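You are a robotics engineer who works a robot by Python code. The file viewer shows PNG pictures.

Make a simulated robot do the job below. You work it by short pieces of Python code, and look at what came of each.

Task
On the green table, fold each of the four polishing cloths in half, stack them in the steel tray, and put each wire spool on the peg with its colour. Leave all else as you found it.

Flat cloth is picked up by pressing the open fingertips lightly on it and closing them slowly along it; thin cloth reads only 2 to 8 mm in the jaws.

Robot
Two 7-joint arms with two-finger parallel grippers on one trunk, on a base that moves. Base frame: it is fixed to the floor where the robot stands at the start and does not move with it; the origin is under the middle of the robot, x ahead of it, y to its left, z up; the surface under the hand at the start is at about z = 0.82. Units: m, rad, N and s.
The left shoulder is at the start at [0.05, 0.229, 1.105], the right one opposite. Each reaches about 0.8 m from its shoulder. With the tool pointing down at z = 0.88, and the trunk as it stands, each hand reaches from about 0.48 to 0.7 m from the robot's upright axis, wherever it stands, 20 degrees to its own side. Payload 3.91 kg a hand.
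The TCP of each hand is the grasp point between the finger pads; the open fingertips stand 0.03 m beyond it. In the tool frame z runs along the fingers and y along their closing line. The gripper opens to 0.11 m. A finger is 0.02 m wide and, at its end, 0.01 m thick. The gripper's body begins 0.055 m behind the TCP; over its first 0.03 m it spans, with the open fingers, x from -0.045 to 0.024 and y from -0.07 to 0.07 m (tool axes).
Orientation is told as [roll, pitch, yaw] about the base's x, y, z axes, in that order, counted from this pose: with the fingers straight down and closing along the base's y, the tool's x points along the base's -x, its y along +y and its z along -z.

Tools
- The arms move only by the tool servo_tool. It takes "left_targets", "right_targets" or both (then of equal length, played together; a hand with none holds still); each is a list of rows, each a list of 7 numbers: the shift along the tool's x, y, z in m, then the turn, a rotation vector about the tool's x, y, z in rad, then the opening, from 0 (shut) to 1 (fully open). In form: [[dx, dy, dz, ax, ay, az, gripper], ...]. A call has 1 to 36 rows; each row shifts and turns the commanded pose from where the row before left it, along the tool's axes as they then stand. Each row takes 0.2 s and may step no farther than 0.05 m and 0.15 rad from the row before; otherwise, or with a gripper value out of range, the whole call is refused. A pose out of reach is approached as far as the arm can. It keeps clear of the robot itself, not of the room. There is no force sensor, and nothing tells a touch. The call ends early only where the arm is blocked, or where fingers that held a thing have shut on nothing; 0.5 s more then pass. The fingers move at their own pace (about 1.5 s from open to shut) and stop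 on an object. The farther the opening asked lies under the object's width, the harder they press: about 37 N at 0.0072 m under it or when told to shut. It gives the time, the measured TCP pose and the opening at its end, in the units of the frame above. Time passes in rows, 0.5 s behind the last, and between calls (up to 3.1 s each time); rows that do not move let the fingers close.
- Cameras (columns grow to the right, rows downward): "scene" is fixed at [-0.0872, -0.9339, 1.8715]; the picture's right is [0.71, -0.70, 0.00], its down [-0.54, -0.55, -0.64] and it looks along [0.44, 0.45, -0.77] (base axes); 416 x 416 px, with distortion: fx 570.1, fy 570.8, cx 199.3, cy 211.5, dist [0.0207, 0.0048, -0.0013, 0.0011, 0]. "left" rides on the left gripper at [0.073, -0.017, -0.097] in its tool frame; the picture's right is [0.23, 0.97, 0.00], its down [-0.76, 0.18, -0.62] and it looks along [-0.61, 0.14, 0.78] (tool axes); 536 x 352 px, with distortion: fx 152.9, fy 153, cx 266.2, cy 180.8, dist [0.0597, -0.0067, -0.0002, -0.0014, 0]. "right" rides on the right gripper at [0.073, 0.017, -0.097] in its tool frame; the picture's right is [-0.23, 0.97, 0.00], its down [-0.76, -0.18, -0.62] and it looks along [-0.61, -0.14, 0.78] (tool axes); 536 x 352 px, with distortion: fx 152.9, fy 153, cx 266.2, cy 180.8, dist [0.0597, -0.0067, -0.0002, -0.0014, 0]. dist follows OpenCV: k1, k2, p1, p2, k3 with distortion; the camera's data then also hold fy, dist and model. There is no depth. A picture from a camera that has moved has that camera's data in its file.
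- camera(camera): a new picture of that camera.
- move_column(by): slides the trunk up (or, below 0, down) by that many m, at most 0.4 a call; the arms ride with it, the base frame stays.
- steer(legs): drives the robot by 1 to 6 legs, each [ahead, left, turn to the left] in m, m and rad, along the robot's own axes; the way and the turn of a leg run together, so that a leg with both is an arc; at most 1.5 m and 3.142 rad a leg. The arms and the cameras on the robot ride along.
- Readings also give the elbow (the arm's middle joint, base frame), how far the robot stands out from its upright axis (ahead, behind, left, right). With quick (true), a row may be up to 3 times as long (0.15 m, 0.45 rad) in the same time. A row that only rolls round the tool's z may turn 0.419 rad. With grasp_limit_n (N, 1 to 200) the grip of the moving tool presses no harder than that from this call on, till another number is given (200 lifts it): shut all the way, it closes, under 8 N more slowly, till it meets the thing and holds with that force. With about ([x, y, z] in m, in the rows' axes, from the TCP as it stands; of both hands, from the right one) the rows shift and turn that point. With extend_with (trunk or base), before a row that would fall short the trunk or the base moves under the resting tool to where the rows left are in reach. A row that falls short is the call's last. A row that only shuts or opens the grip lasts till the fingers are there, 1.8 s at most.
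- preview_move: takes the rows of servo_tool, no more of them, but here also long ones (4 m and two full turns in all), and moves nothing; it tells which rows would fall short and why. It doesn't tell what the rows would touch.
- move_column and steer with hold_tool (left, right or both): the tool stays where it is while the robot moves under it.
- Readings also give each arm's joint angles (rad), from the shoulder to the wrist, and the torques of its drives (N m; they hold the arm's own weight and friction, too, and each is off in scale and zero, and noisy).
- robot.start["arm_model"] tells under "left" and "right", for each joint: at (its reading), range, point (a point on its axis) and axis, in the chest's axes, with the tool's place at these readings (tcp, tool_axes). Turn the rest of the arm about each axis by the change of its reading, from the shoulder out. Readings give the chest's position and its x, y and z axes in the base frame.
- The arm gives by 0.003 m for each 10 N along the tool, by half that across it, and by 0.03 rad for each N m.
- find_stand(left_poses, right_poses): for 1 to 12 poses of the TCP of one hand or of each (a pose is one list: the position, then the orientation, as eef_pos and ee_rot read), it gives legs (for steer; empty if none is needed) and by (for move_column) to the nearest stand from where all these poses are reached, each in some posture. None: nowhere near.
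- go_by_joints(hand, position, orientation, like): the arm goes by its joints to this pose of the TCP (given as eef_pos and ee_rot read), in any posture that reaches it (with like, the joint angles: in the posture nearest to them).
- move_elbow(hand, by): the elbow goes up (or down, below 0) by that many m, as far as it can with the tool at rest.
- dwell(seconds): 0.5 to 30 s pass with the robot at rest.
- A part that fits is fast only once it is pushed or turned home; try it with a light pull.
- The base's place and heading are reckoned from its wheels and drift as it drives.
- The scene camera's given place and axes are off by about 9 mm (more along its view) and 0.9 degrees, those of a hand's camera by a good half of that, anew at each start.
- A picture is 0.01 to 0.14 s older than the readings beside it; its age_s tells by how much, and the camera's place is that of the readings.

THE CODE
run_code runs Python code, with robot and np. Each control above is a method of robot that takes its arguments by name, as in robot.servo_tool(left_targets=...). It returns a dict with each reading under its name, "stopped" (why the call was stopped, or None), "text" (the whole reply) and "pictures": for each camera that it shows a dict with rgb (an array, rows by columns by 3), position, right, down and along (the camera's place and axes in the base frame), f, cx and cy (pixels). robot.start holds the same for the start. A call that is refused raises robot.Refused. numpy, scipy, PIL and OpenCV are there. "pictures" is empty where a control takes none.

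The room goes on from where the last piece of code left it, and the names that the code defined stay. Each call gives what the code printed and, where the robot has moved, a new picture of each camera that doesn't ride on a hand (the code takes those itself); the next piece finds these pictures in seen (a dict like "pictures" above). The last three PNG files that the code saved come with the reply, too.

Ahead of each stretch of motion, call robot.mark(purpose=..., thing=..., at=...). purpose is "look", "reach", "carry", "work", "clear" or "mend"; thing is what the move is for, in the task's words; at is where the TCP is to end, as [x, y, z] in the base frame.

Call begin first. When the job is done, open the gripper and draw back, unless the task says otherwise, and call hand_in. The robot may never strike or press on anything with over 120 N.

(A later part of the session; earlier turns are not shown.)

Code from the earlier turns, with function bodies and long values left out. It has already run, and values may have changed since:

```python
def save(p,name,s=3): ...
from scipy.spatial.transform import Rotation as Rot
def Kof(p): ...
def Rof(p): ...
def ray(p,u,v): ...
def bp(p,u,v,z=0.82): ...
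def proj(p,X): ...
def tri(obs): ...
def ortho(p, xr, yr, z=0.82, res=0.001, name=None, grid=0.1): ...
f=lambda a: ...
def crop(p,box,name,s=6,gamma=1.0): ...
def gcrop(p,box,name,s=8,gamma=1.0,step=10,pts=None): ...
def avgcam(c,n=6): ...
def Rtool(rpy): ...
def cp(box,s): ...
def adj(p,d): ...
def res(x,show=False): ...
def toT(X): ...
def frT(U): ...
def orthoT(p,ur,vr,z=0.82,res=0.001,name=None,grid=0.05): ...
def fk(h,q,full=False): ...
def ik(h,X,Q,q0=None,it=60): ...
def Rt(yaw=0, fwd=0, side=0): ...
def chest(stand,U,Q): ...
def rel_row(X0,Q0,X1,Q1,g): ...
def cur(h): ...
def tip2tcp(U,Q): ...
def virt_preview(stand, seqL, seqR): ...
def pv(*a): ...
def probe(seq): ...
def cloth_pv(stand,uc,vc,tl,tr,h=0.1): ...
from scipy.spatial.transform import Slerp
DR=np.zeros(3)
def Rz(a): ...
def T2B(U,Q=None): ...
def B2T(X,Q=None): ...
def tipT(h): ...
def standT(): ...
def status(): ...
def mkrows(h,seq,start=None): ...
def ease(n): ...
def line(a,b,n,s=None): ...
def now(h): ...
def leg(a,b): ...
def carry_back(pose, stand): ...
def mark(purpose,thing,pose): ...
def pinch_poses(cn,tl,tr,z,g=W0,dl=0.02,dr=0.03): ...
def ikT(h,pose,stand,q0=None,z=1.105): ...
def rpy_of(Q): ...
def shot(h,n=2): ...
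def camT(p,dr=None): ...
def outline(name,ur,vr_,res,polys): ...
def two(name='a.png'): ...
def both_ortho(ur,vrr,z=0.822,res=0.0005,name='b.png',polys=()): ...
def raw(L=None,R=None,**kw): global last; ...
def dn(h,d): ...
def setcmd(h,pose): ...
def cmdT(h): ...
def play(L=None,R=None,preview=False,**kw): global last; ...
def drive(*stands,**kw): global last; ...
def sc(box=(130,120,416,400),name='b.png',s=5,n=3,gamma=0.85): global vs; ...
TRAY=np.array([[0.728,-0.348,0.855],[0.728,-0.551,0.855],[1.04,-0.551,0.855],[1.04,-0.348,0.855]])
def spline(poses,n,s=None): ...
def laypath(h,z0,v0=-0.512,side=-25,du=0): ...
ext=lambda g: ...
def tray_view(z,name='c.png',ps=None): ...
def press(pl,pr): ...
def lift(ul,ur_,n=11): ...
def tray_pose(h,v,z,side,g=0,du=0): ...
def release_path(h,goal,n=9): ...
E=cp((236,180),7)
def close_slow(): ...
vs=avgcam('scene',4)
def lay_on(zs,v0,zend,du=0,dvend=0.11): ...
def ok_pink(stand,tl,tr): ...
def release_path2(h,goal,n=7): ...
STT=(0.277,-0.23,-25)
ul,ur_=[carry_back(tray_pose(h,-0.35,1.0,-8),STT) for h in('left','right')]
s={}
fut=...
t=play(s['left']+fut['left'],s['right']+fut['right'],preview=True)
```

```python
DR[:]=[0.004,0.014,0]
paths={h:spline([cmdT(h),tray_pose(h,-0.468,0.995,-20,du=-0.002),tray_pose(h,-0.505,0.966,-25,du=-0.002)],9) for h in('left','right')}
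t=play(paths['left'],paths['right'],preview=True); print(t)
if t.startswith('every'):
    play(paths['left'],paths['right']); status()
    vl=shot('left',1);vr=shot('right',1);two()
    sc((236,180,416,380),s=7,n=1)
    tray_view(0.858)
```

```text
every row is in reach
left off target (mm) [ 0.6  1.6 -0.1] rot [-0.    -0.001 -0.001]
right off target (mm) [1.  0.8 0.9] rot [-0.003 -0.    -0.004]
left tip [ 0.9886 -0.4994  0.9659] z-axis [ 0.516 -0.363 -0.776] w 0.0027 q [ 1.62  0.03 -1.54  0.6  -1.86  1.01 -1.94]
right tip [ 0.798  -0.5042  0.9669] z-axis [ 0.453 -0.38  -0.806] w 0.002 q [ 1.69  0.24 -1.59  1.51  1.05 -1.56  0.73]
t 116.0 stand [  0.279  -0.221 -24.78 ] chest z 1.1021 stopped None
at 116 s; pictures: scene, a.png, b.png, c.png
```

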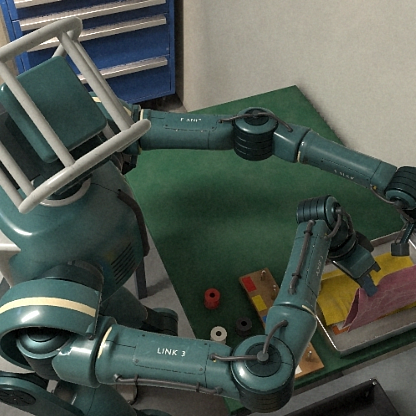

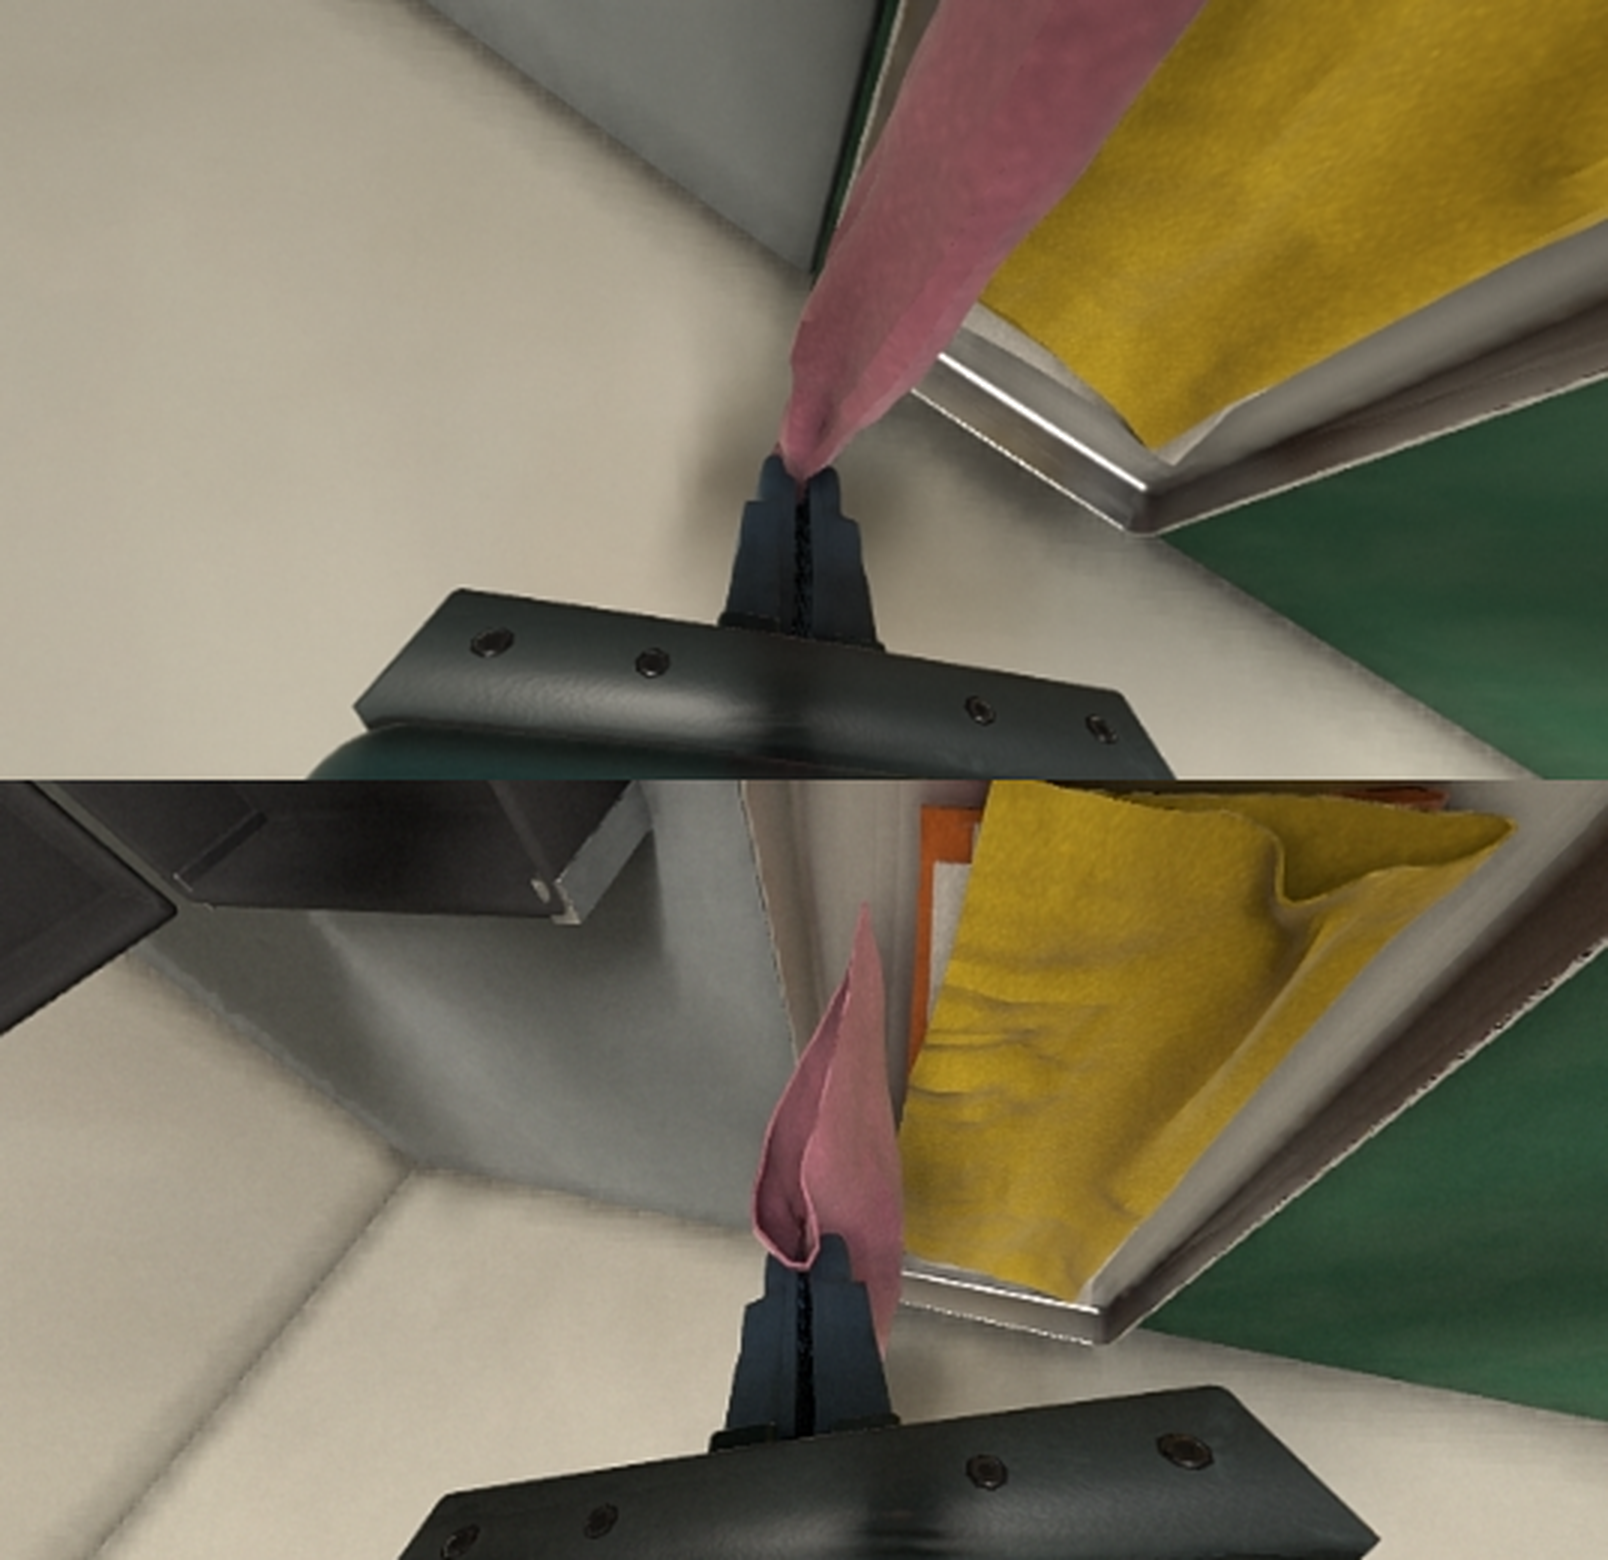

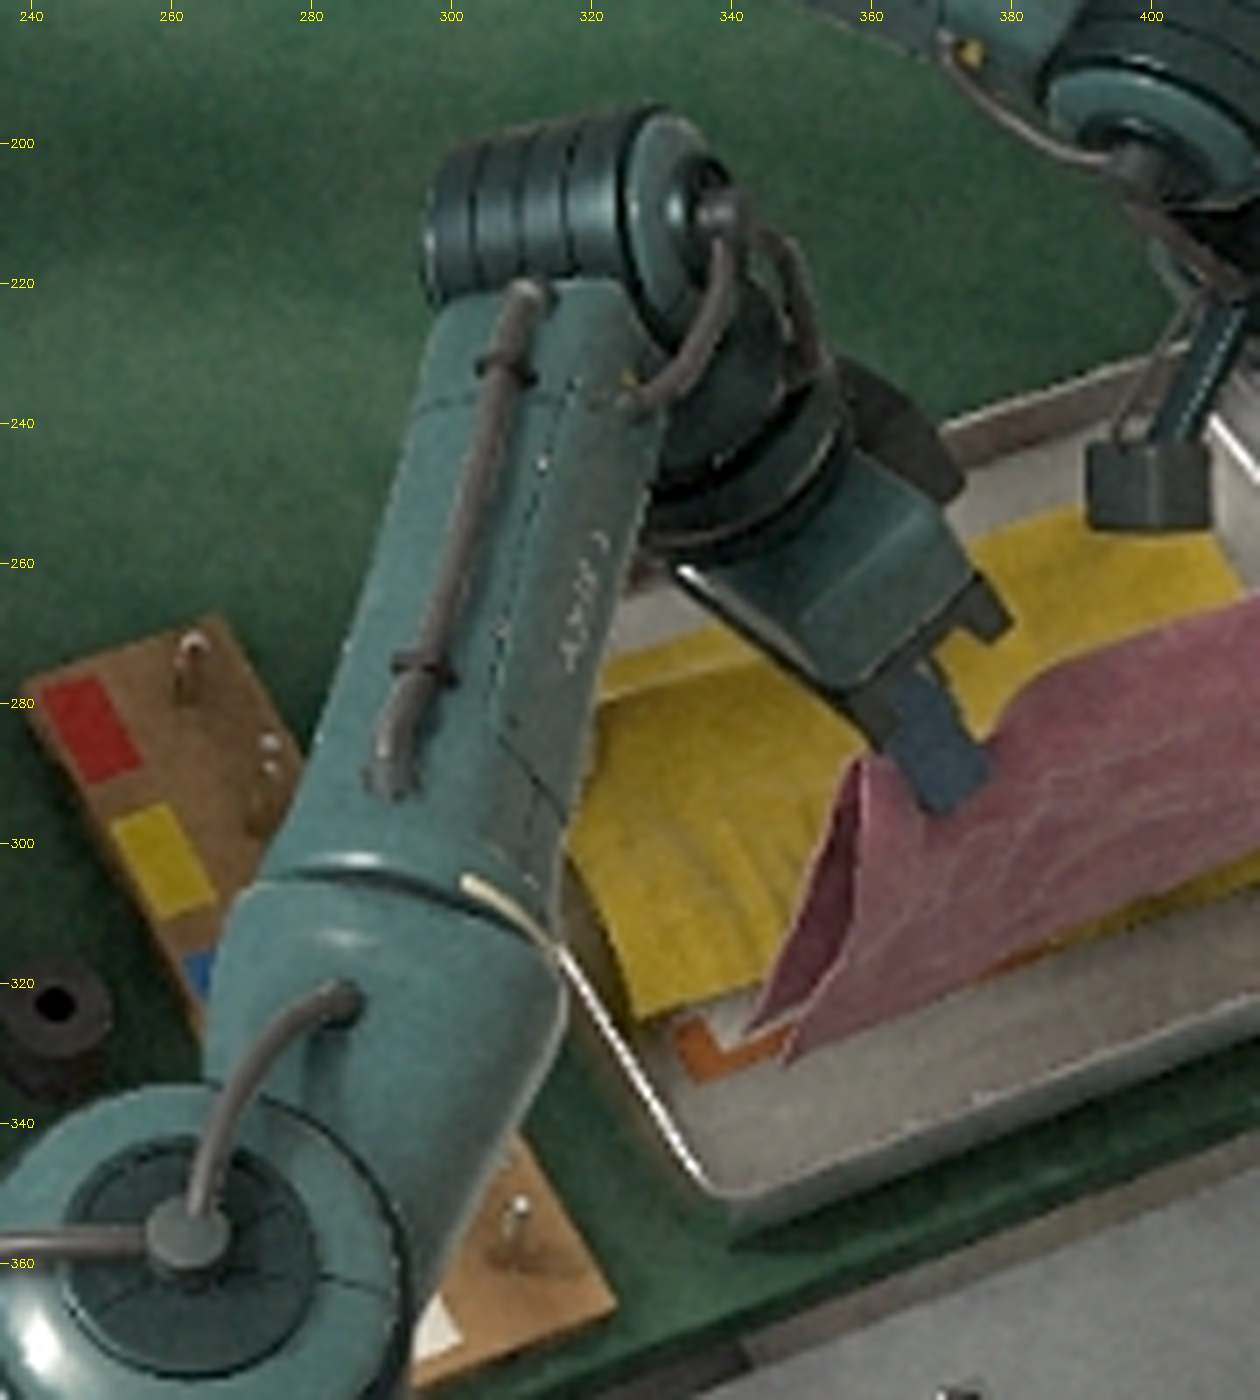

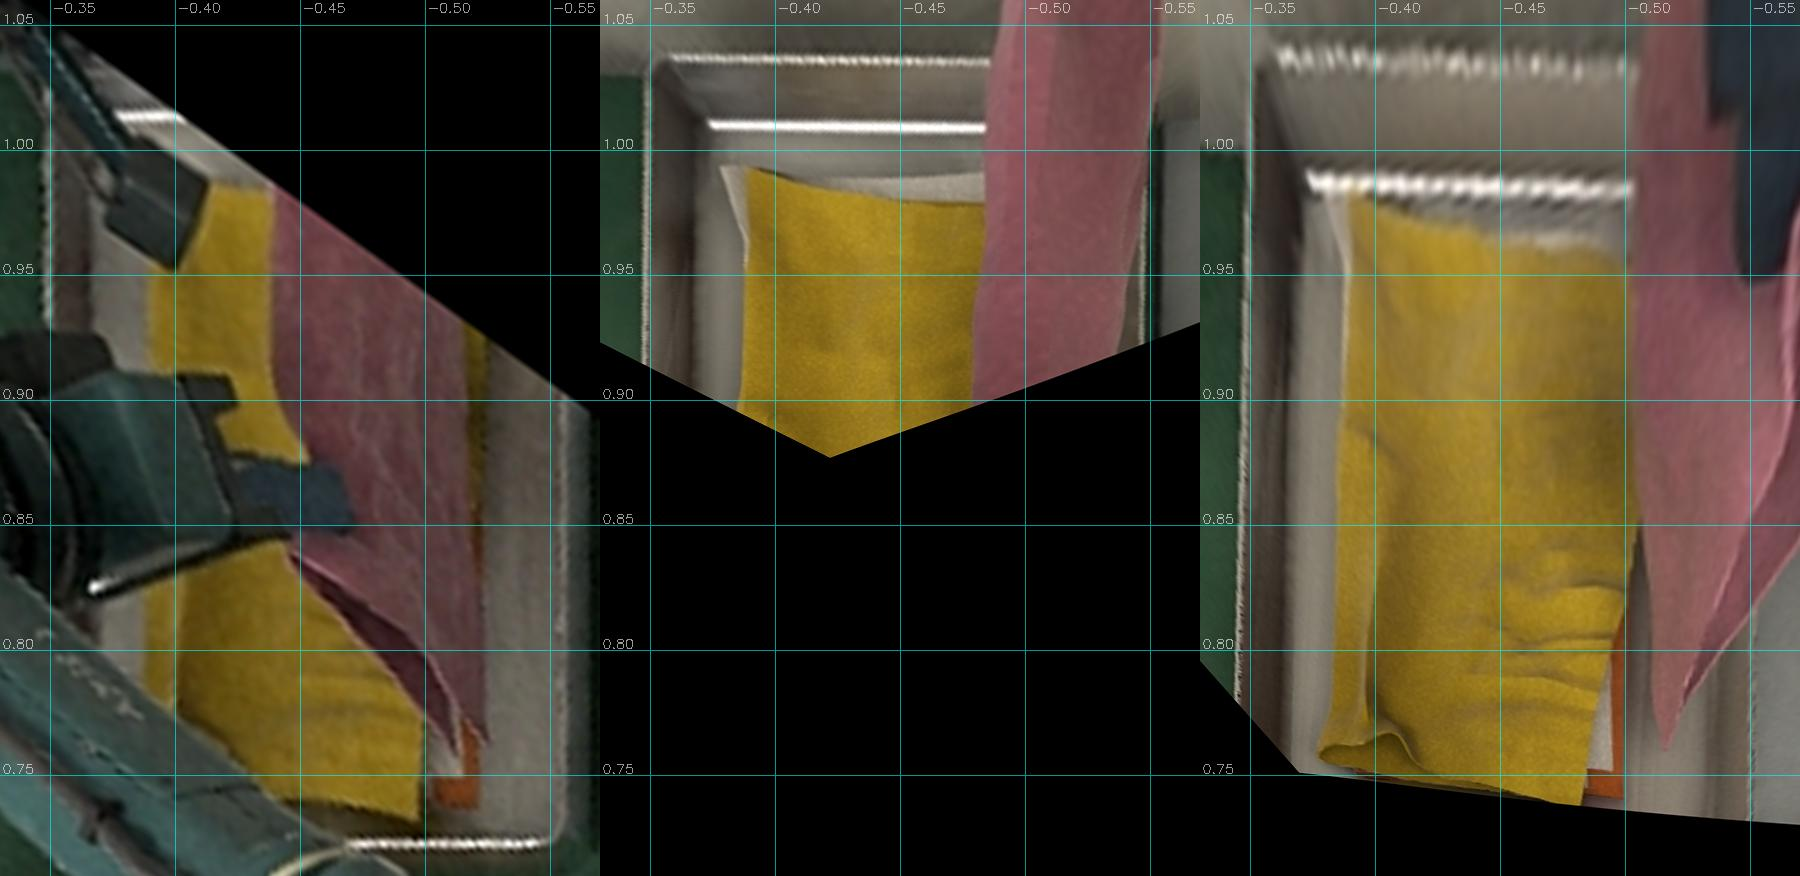

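```python
pts=[(-0.489,0.956),(-0.476,0.944),(-0.453,0.926),(-0.428,0.903),(-0.407,0.881),(-0.391,0.865)]
lay={h:spline([cmdT(h)]+[tray_pose(h,v,z,-25,du=-0.002) for v,z in pts],13) for h in('left','right')}
t=play(lay['left'],lay['right'],preview=True); print(t)
if t.startswith('every'):
    play(lay['left'],lay['right']); status()
    vl=shot('left',1);vr=shot('right',1);two()
    sc((236,180,416,380),s=7,n=2)
```

```text
every row is in reach
left off target (mm) [0.7 0.3 0.4] rot [ 0.001  0.001 -0.002]
right off target (mm) [0.9 0.7 1. ] rot [-0.007  0.001 -0.005]
left tip [ 0.9887 -0.3867  0.8654] z-axis [ 0.514 -0.362 -0.778] w 0.0027 q [ 1.48  0.47 -1.63  1.16 -2.02  0.88 -1.71]
right tip [ 0.7979 -0.3903  0.866 ] z-axis [ 0.451 -0.384 -0.805] w 0.002 q [ 1.52 -0.05 -1.7   1.39  0.92 -1.55  0.96]
t 119.4 stand [  0.279  -0.221 -24.78 ] chest z 1.1019 stopped None
at 119 s; pictures: scene, a.png, b.png
```

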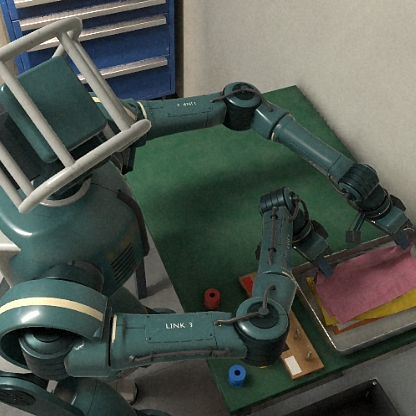

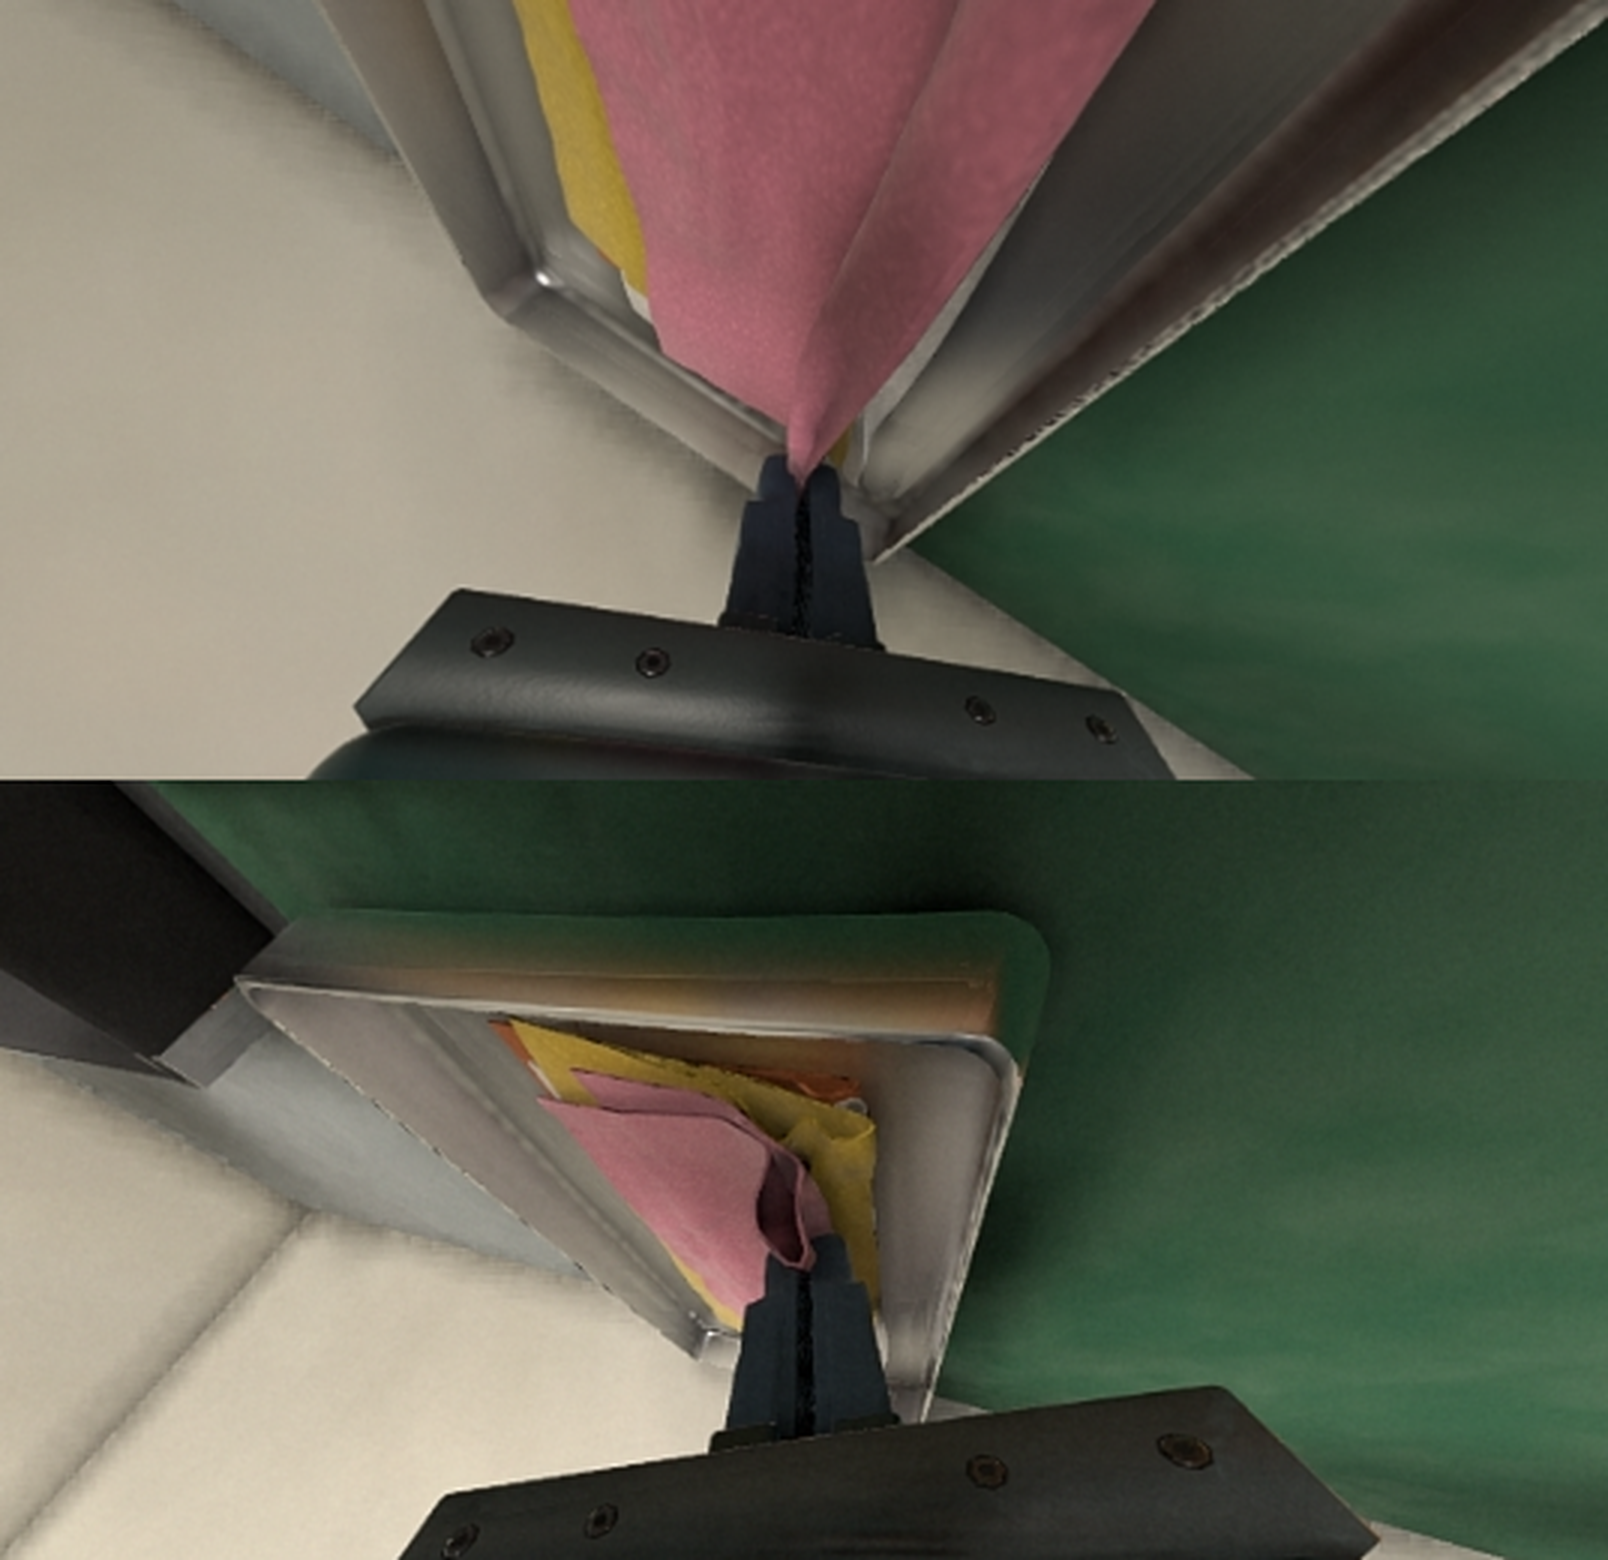

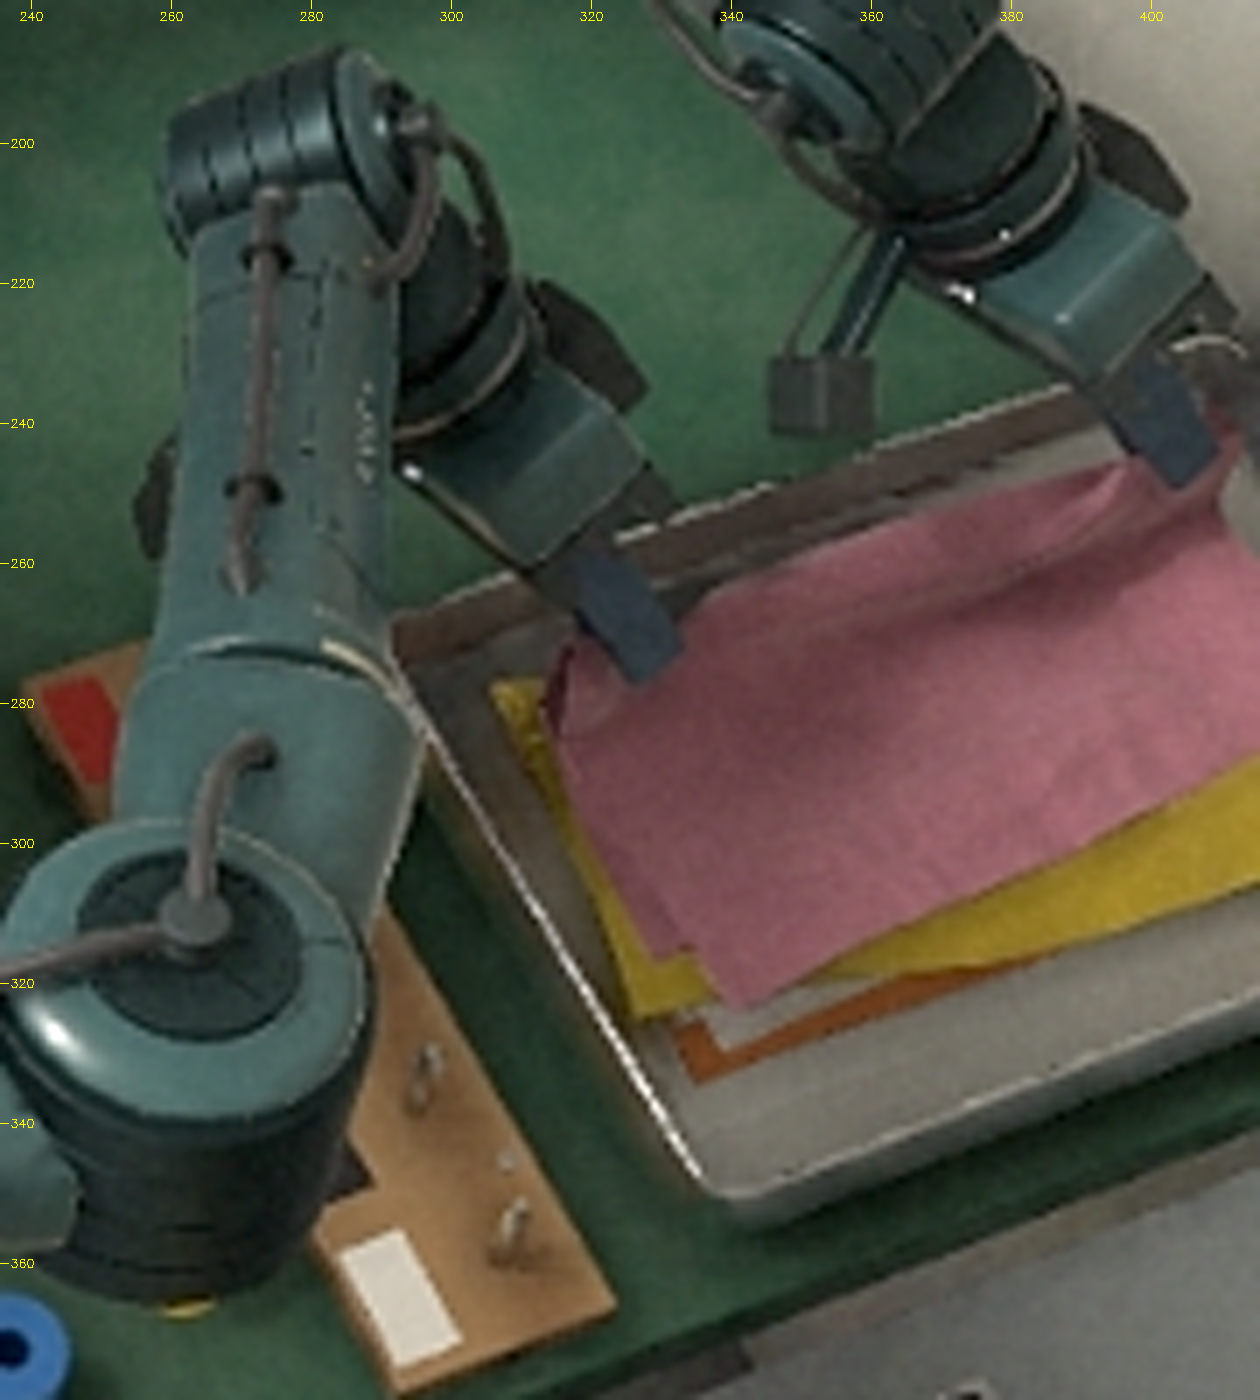

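```python
tray_view(0.845)
print('top near corner',tri([(camT(vs),*E(741,1009)),(camT(vr),f(538),f(1099-780))]))
print('bottom near corner',tri([(camT(vs),*E(655,960)),(camT(vr),f(570),f(1070-780))]))
print('yellow near corner',tri([(camT(vs),*E(634,1020)),(camT(vr),f(509),f(1021-780))]))
print('orange near corner',tri([(camT(vs),*E(697,1085)),(camT(vr),f(489),f(1022-780))]))
print('far corner',[np.round(bp(camT(vl),f(660),f(350),z),3) for z in(0.835,0.84,0.845)],[np.round(bp(camT(vl),f(570),f(217),z),3) for z in(0.83,0.835)])
```

```text
top near corner (array([ 0.77178751, -0.49694612,  0.83719447]), [np.float64(0.0003003460145158147), np.float64(0.00030034601451559207)])
bottom near corner (array([ 0.75826619, -0.47288964,  0.83609361]), [np.float64(0.0013679182409280172), np.float64(0.0013679182409277364)])
yellow near corner (array([ 0.74497675, -0.48639493,  0.83317714]), [np.float64(0.002482674188039432), np.float64(0.0024826741880390043)])
orange near corner (array([ 0.75364154, -0.50864702,  0.82491805]), [np.float64(0.0011046843692020033), np.float64(0.0011046843692019029)])
far corner [array([ 1.014, -0.467,  0.835]), array([ 1.006, -0.462,  0.84 ]), array([ 0.998, -0.457,  0.845])] [array([ 0.984, -0.504,  0.83 ]), array([ 0.978, -0.498,  0.835])]
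at 119 s; pictures: c.png
```

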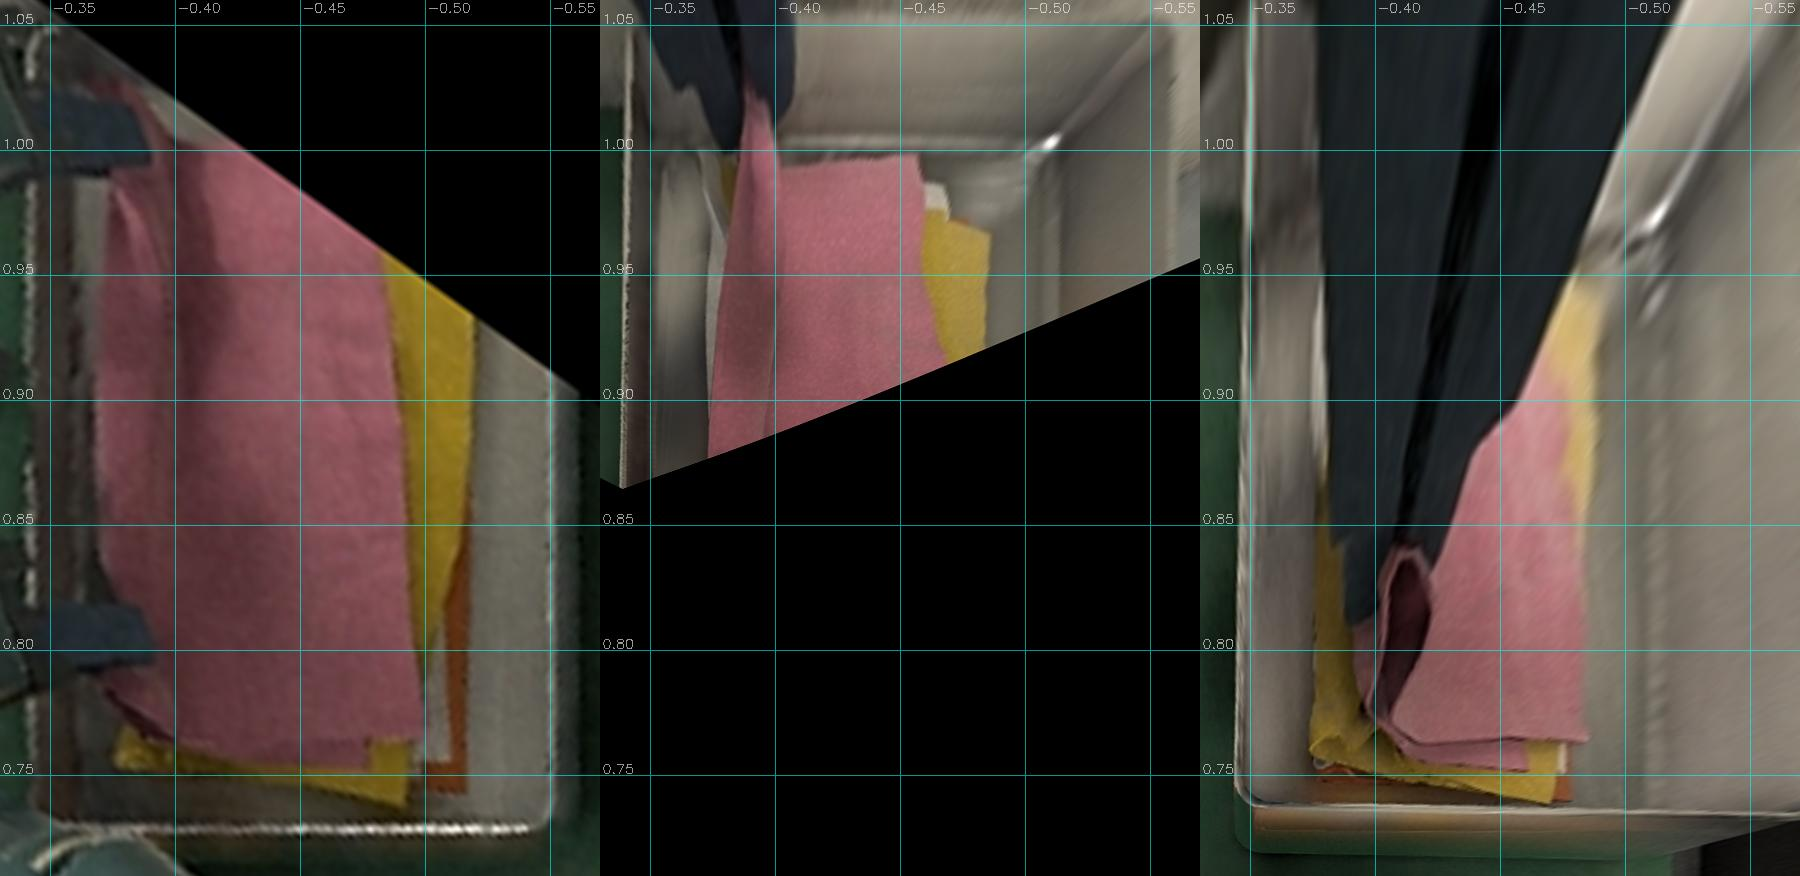

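```python
def tp(h,v,z,dzl=0): 
    p=tray_pose(h,v,z,-25,du=-0.003); 
    return (p[0]+[0,0,dzl if h=='left' else 0],p[1],0)
mark('mend','pink polishing cloth',tp('right',-0.408,0.852))
up={h:spline([cmdT(h),tp(h,-0.415,0.895),tp(h,-0.45,0.932,-0.003),tp(h,-0.482,0.96,-0.005),tp(h,-0.497,0.966,-0.006)],11) for h in('left','right')}
play(up['left'],up['right']); status()
vl=shot('left',1);vr=shot('right',1);two()
sc((236,180,416,380),s=7,n=1)
tray_view(0.85)
```

```text
left off target (mm) [ 0.4  1.1 -0.2] rot [-0.    -0.001 -0.004]
right off target (mm) [0.2 0.7 0.9] rot [-0.003 -0.    -0.004]
left tip [ 0.9874 -0.4919  0.9598] z-axis [ 0.515 -0.364 -0.776] w 0.0027 q [ 1.61  0.08 -1.55  0.68 -1.88  1.01 -1.9 ]
right tip [ 0.7962 -0.4963  0.9669] z-axis [ 0.453 -0.38  -0.806] w 0.002 q [ 1.68  0.23 -1.58  1.52  1.04 -1.58  0.74]
t 122.1 stand [  0.279  -0.221 -24.78 ] chest z 1.1013 stopped None
at 123 s; pictures: scene, a.png, b.png, c.png
```

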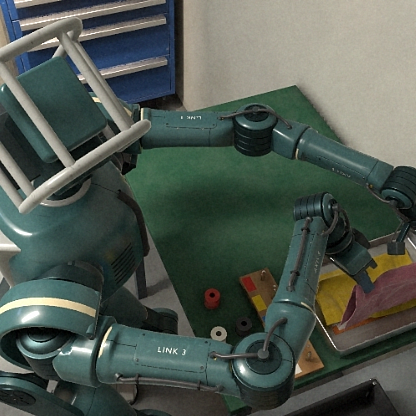

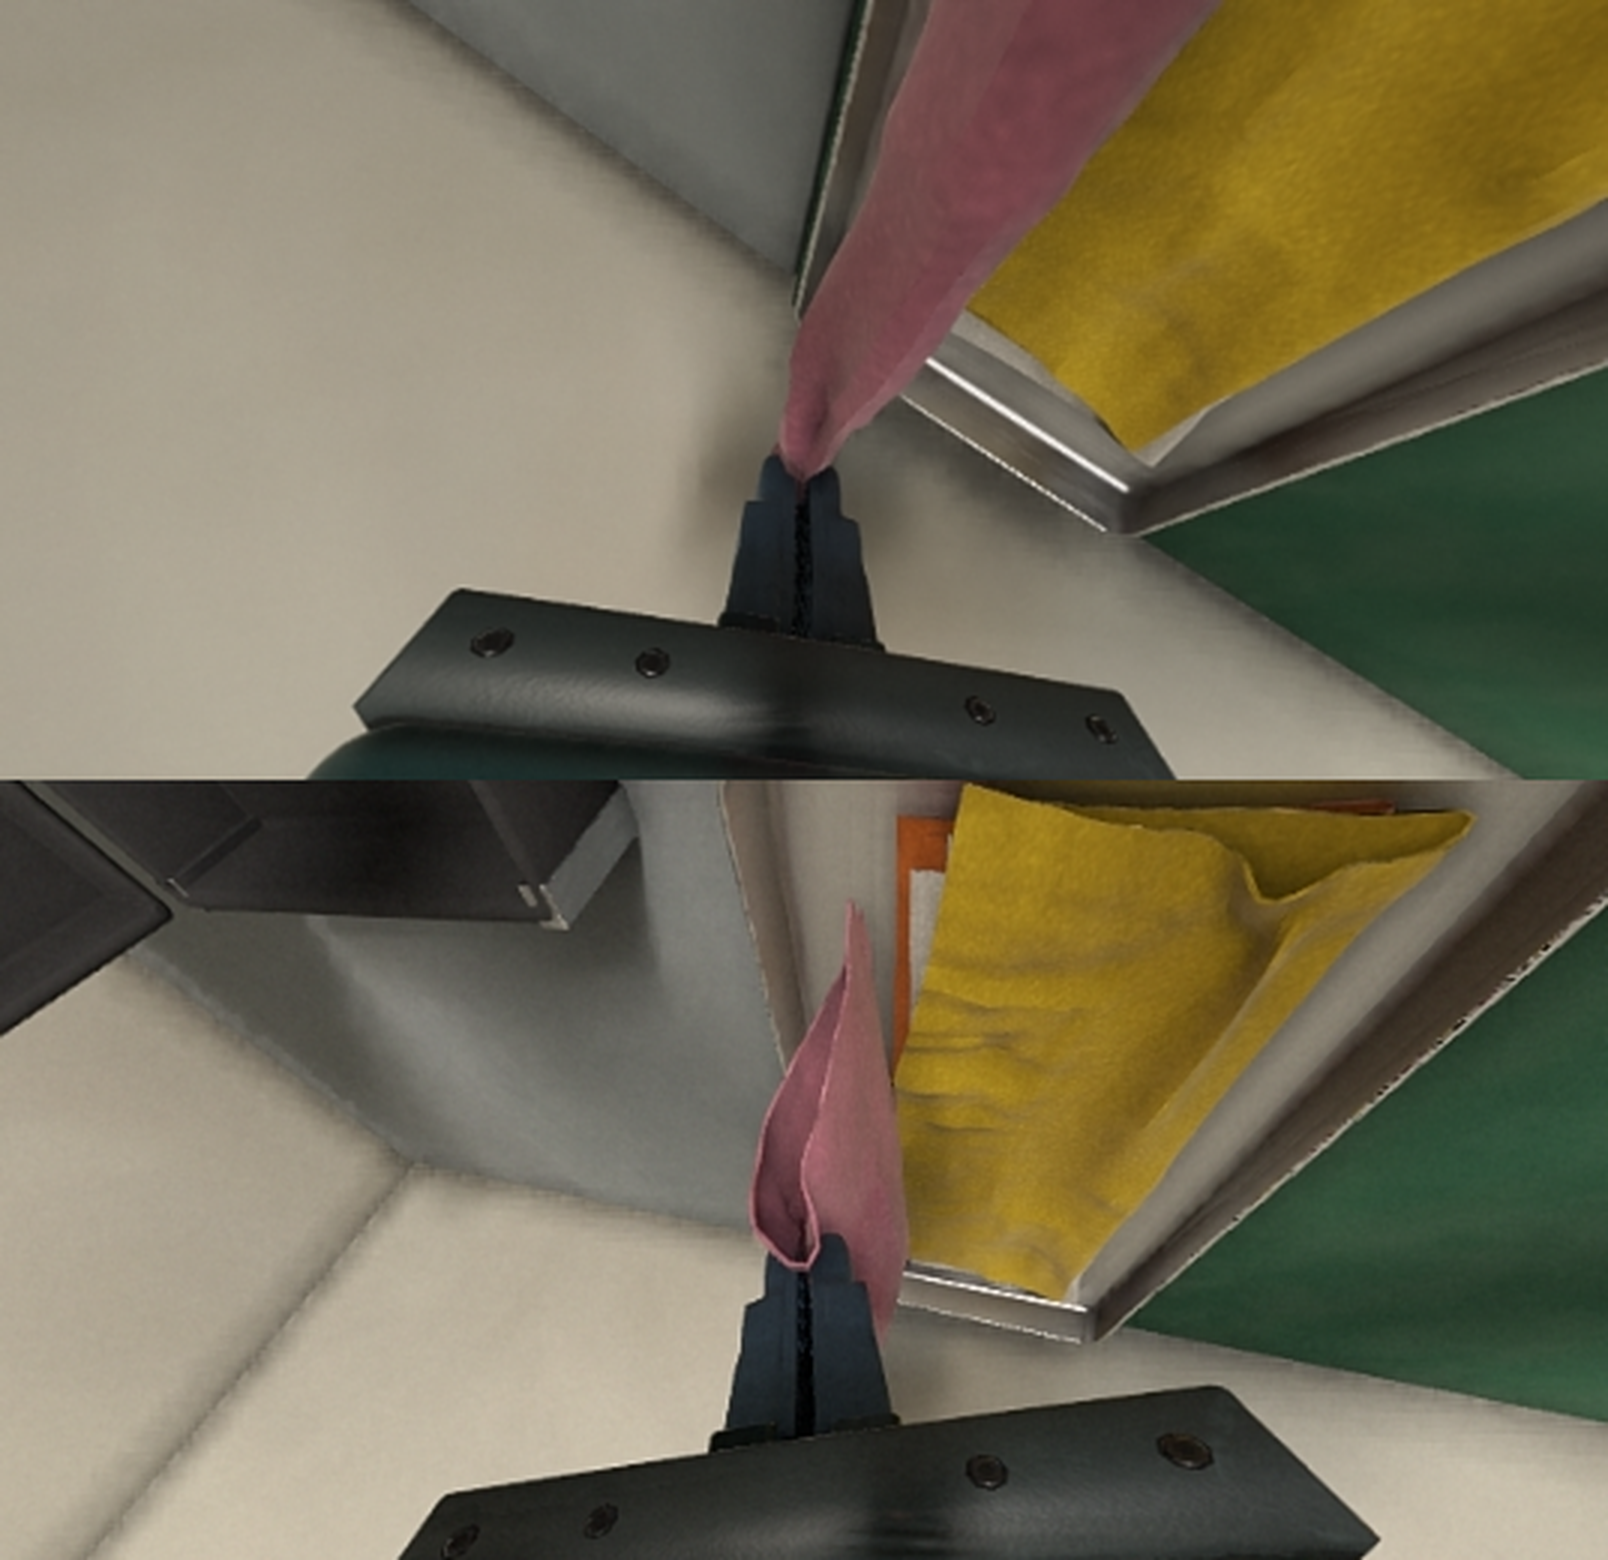

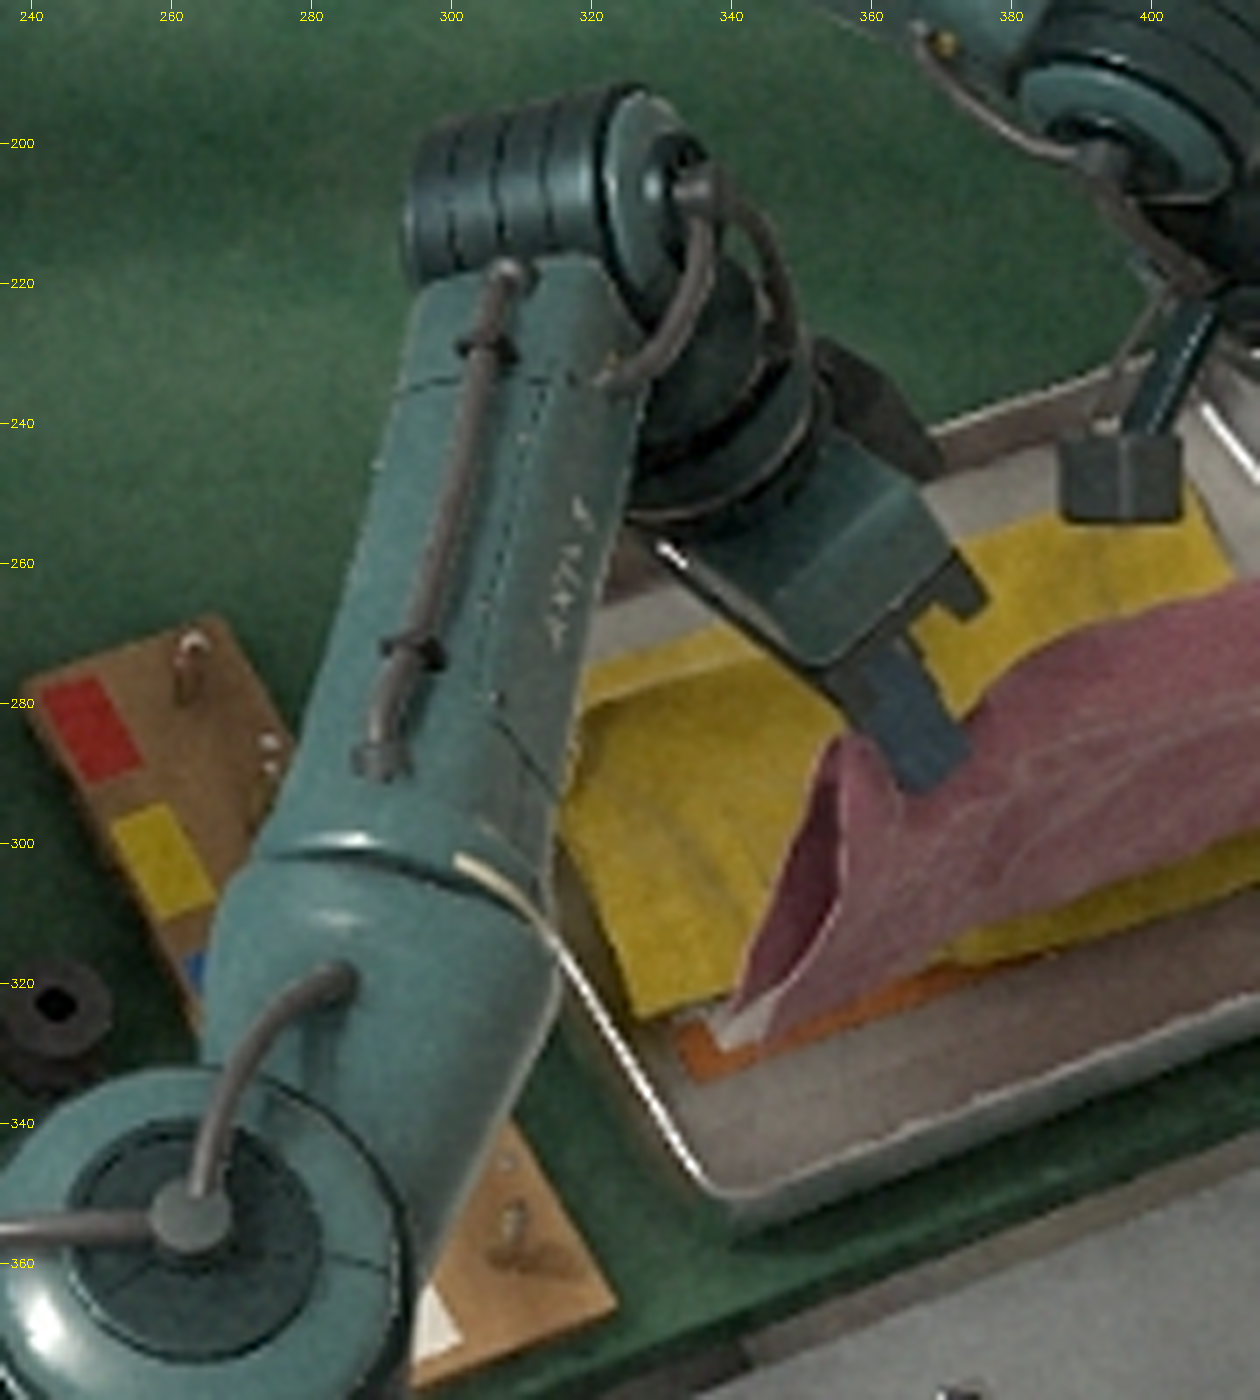

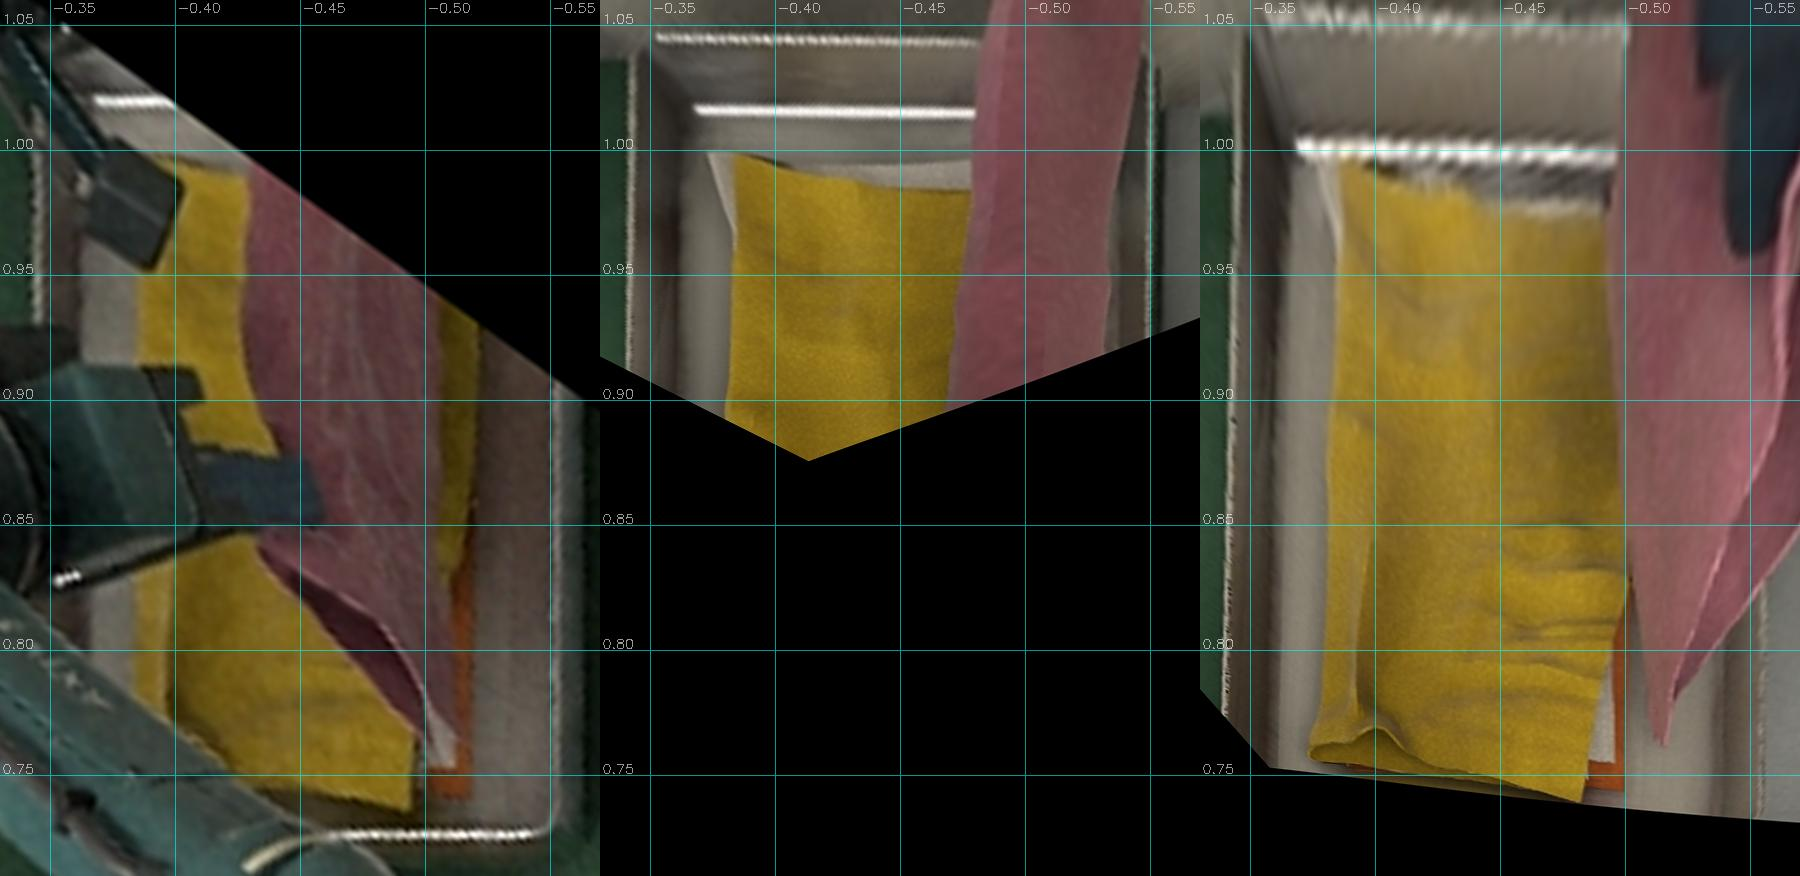

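```python
print('left sheet',tri([(camT(vs),*E(728,1008)),(camT(vr),f(862),f(909-780))]))
print('right sheet',tri([(camT(vs),*E(764,1048)),(camT(vr),f(852),f(899-780))]))
```

```text
left sheet (array([ 0.75529869, -0.50627142,  0.86536911]), [np.float64(0.0007728765199887387), np.float64(0.0007728765199887365)])
right sheet (array([ 0.76328194, -0.51522665,  0.84925433]), [np.float64(0.001699697012684229), np.float64(0.0016996970126842159)])
at 123 s; pictures: none, as the robot has not moved
```

```python
pts=[(-0.494,0.944,-0.004),(-0.488,0.932,-0.003),(-0.476,0.920,-0.002),(-0.457,0.902,-0.001),(-0.437,0.882,0),(-0.420,0.866,0),(-0.408,0.855,0)]
lay={h:spline([cmdT(h)]+[tp(h,*q) for q in pts],14) for h in('left','right')}
play(lay['left'],lay['right']); status()
vl=shot('left',1);vr=shot('right',1);two()
sc((236,180,416,380),s=7,n=2); tray_view(0.837)
```

```text
left off target (mm) [ 0.8  0.3 -0.4] rot [ 0.001  0.001 -0.003]
right off target (mm) [ 0.4 -0.3  0.7] rot [-0.007  0.001 -0.005]
left tip [ 0.9878 -0.4037  0.8546] z-axis [ 0.513 -0.363 -0.778] w 0.0027 q [ 1.47  0.41 -1.64  1.1  -2.03  0.86 -1.71]
right tip [ 0.7964 -0.4083  0.8557] z-axis [ 0.451 -0.384 -0.805] w 0.002 q [ 1.52 -0.   -1.72  1.42  0.91 -1.52  0.96]
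t 126.5 stand [  0.279  -0.221 -24.78 ] chest z 1.0997 stopped None
at 127 s; pictures: scene, a.png, b.png, c.png
```

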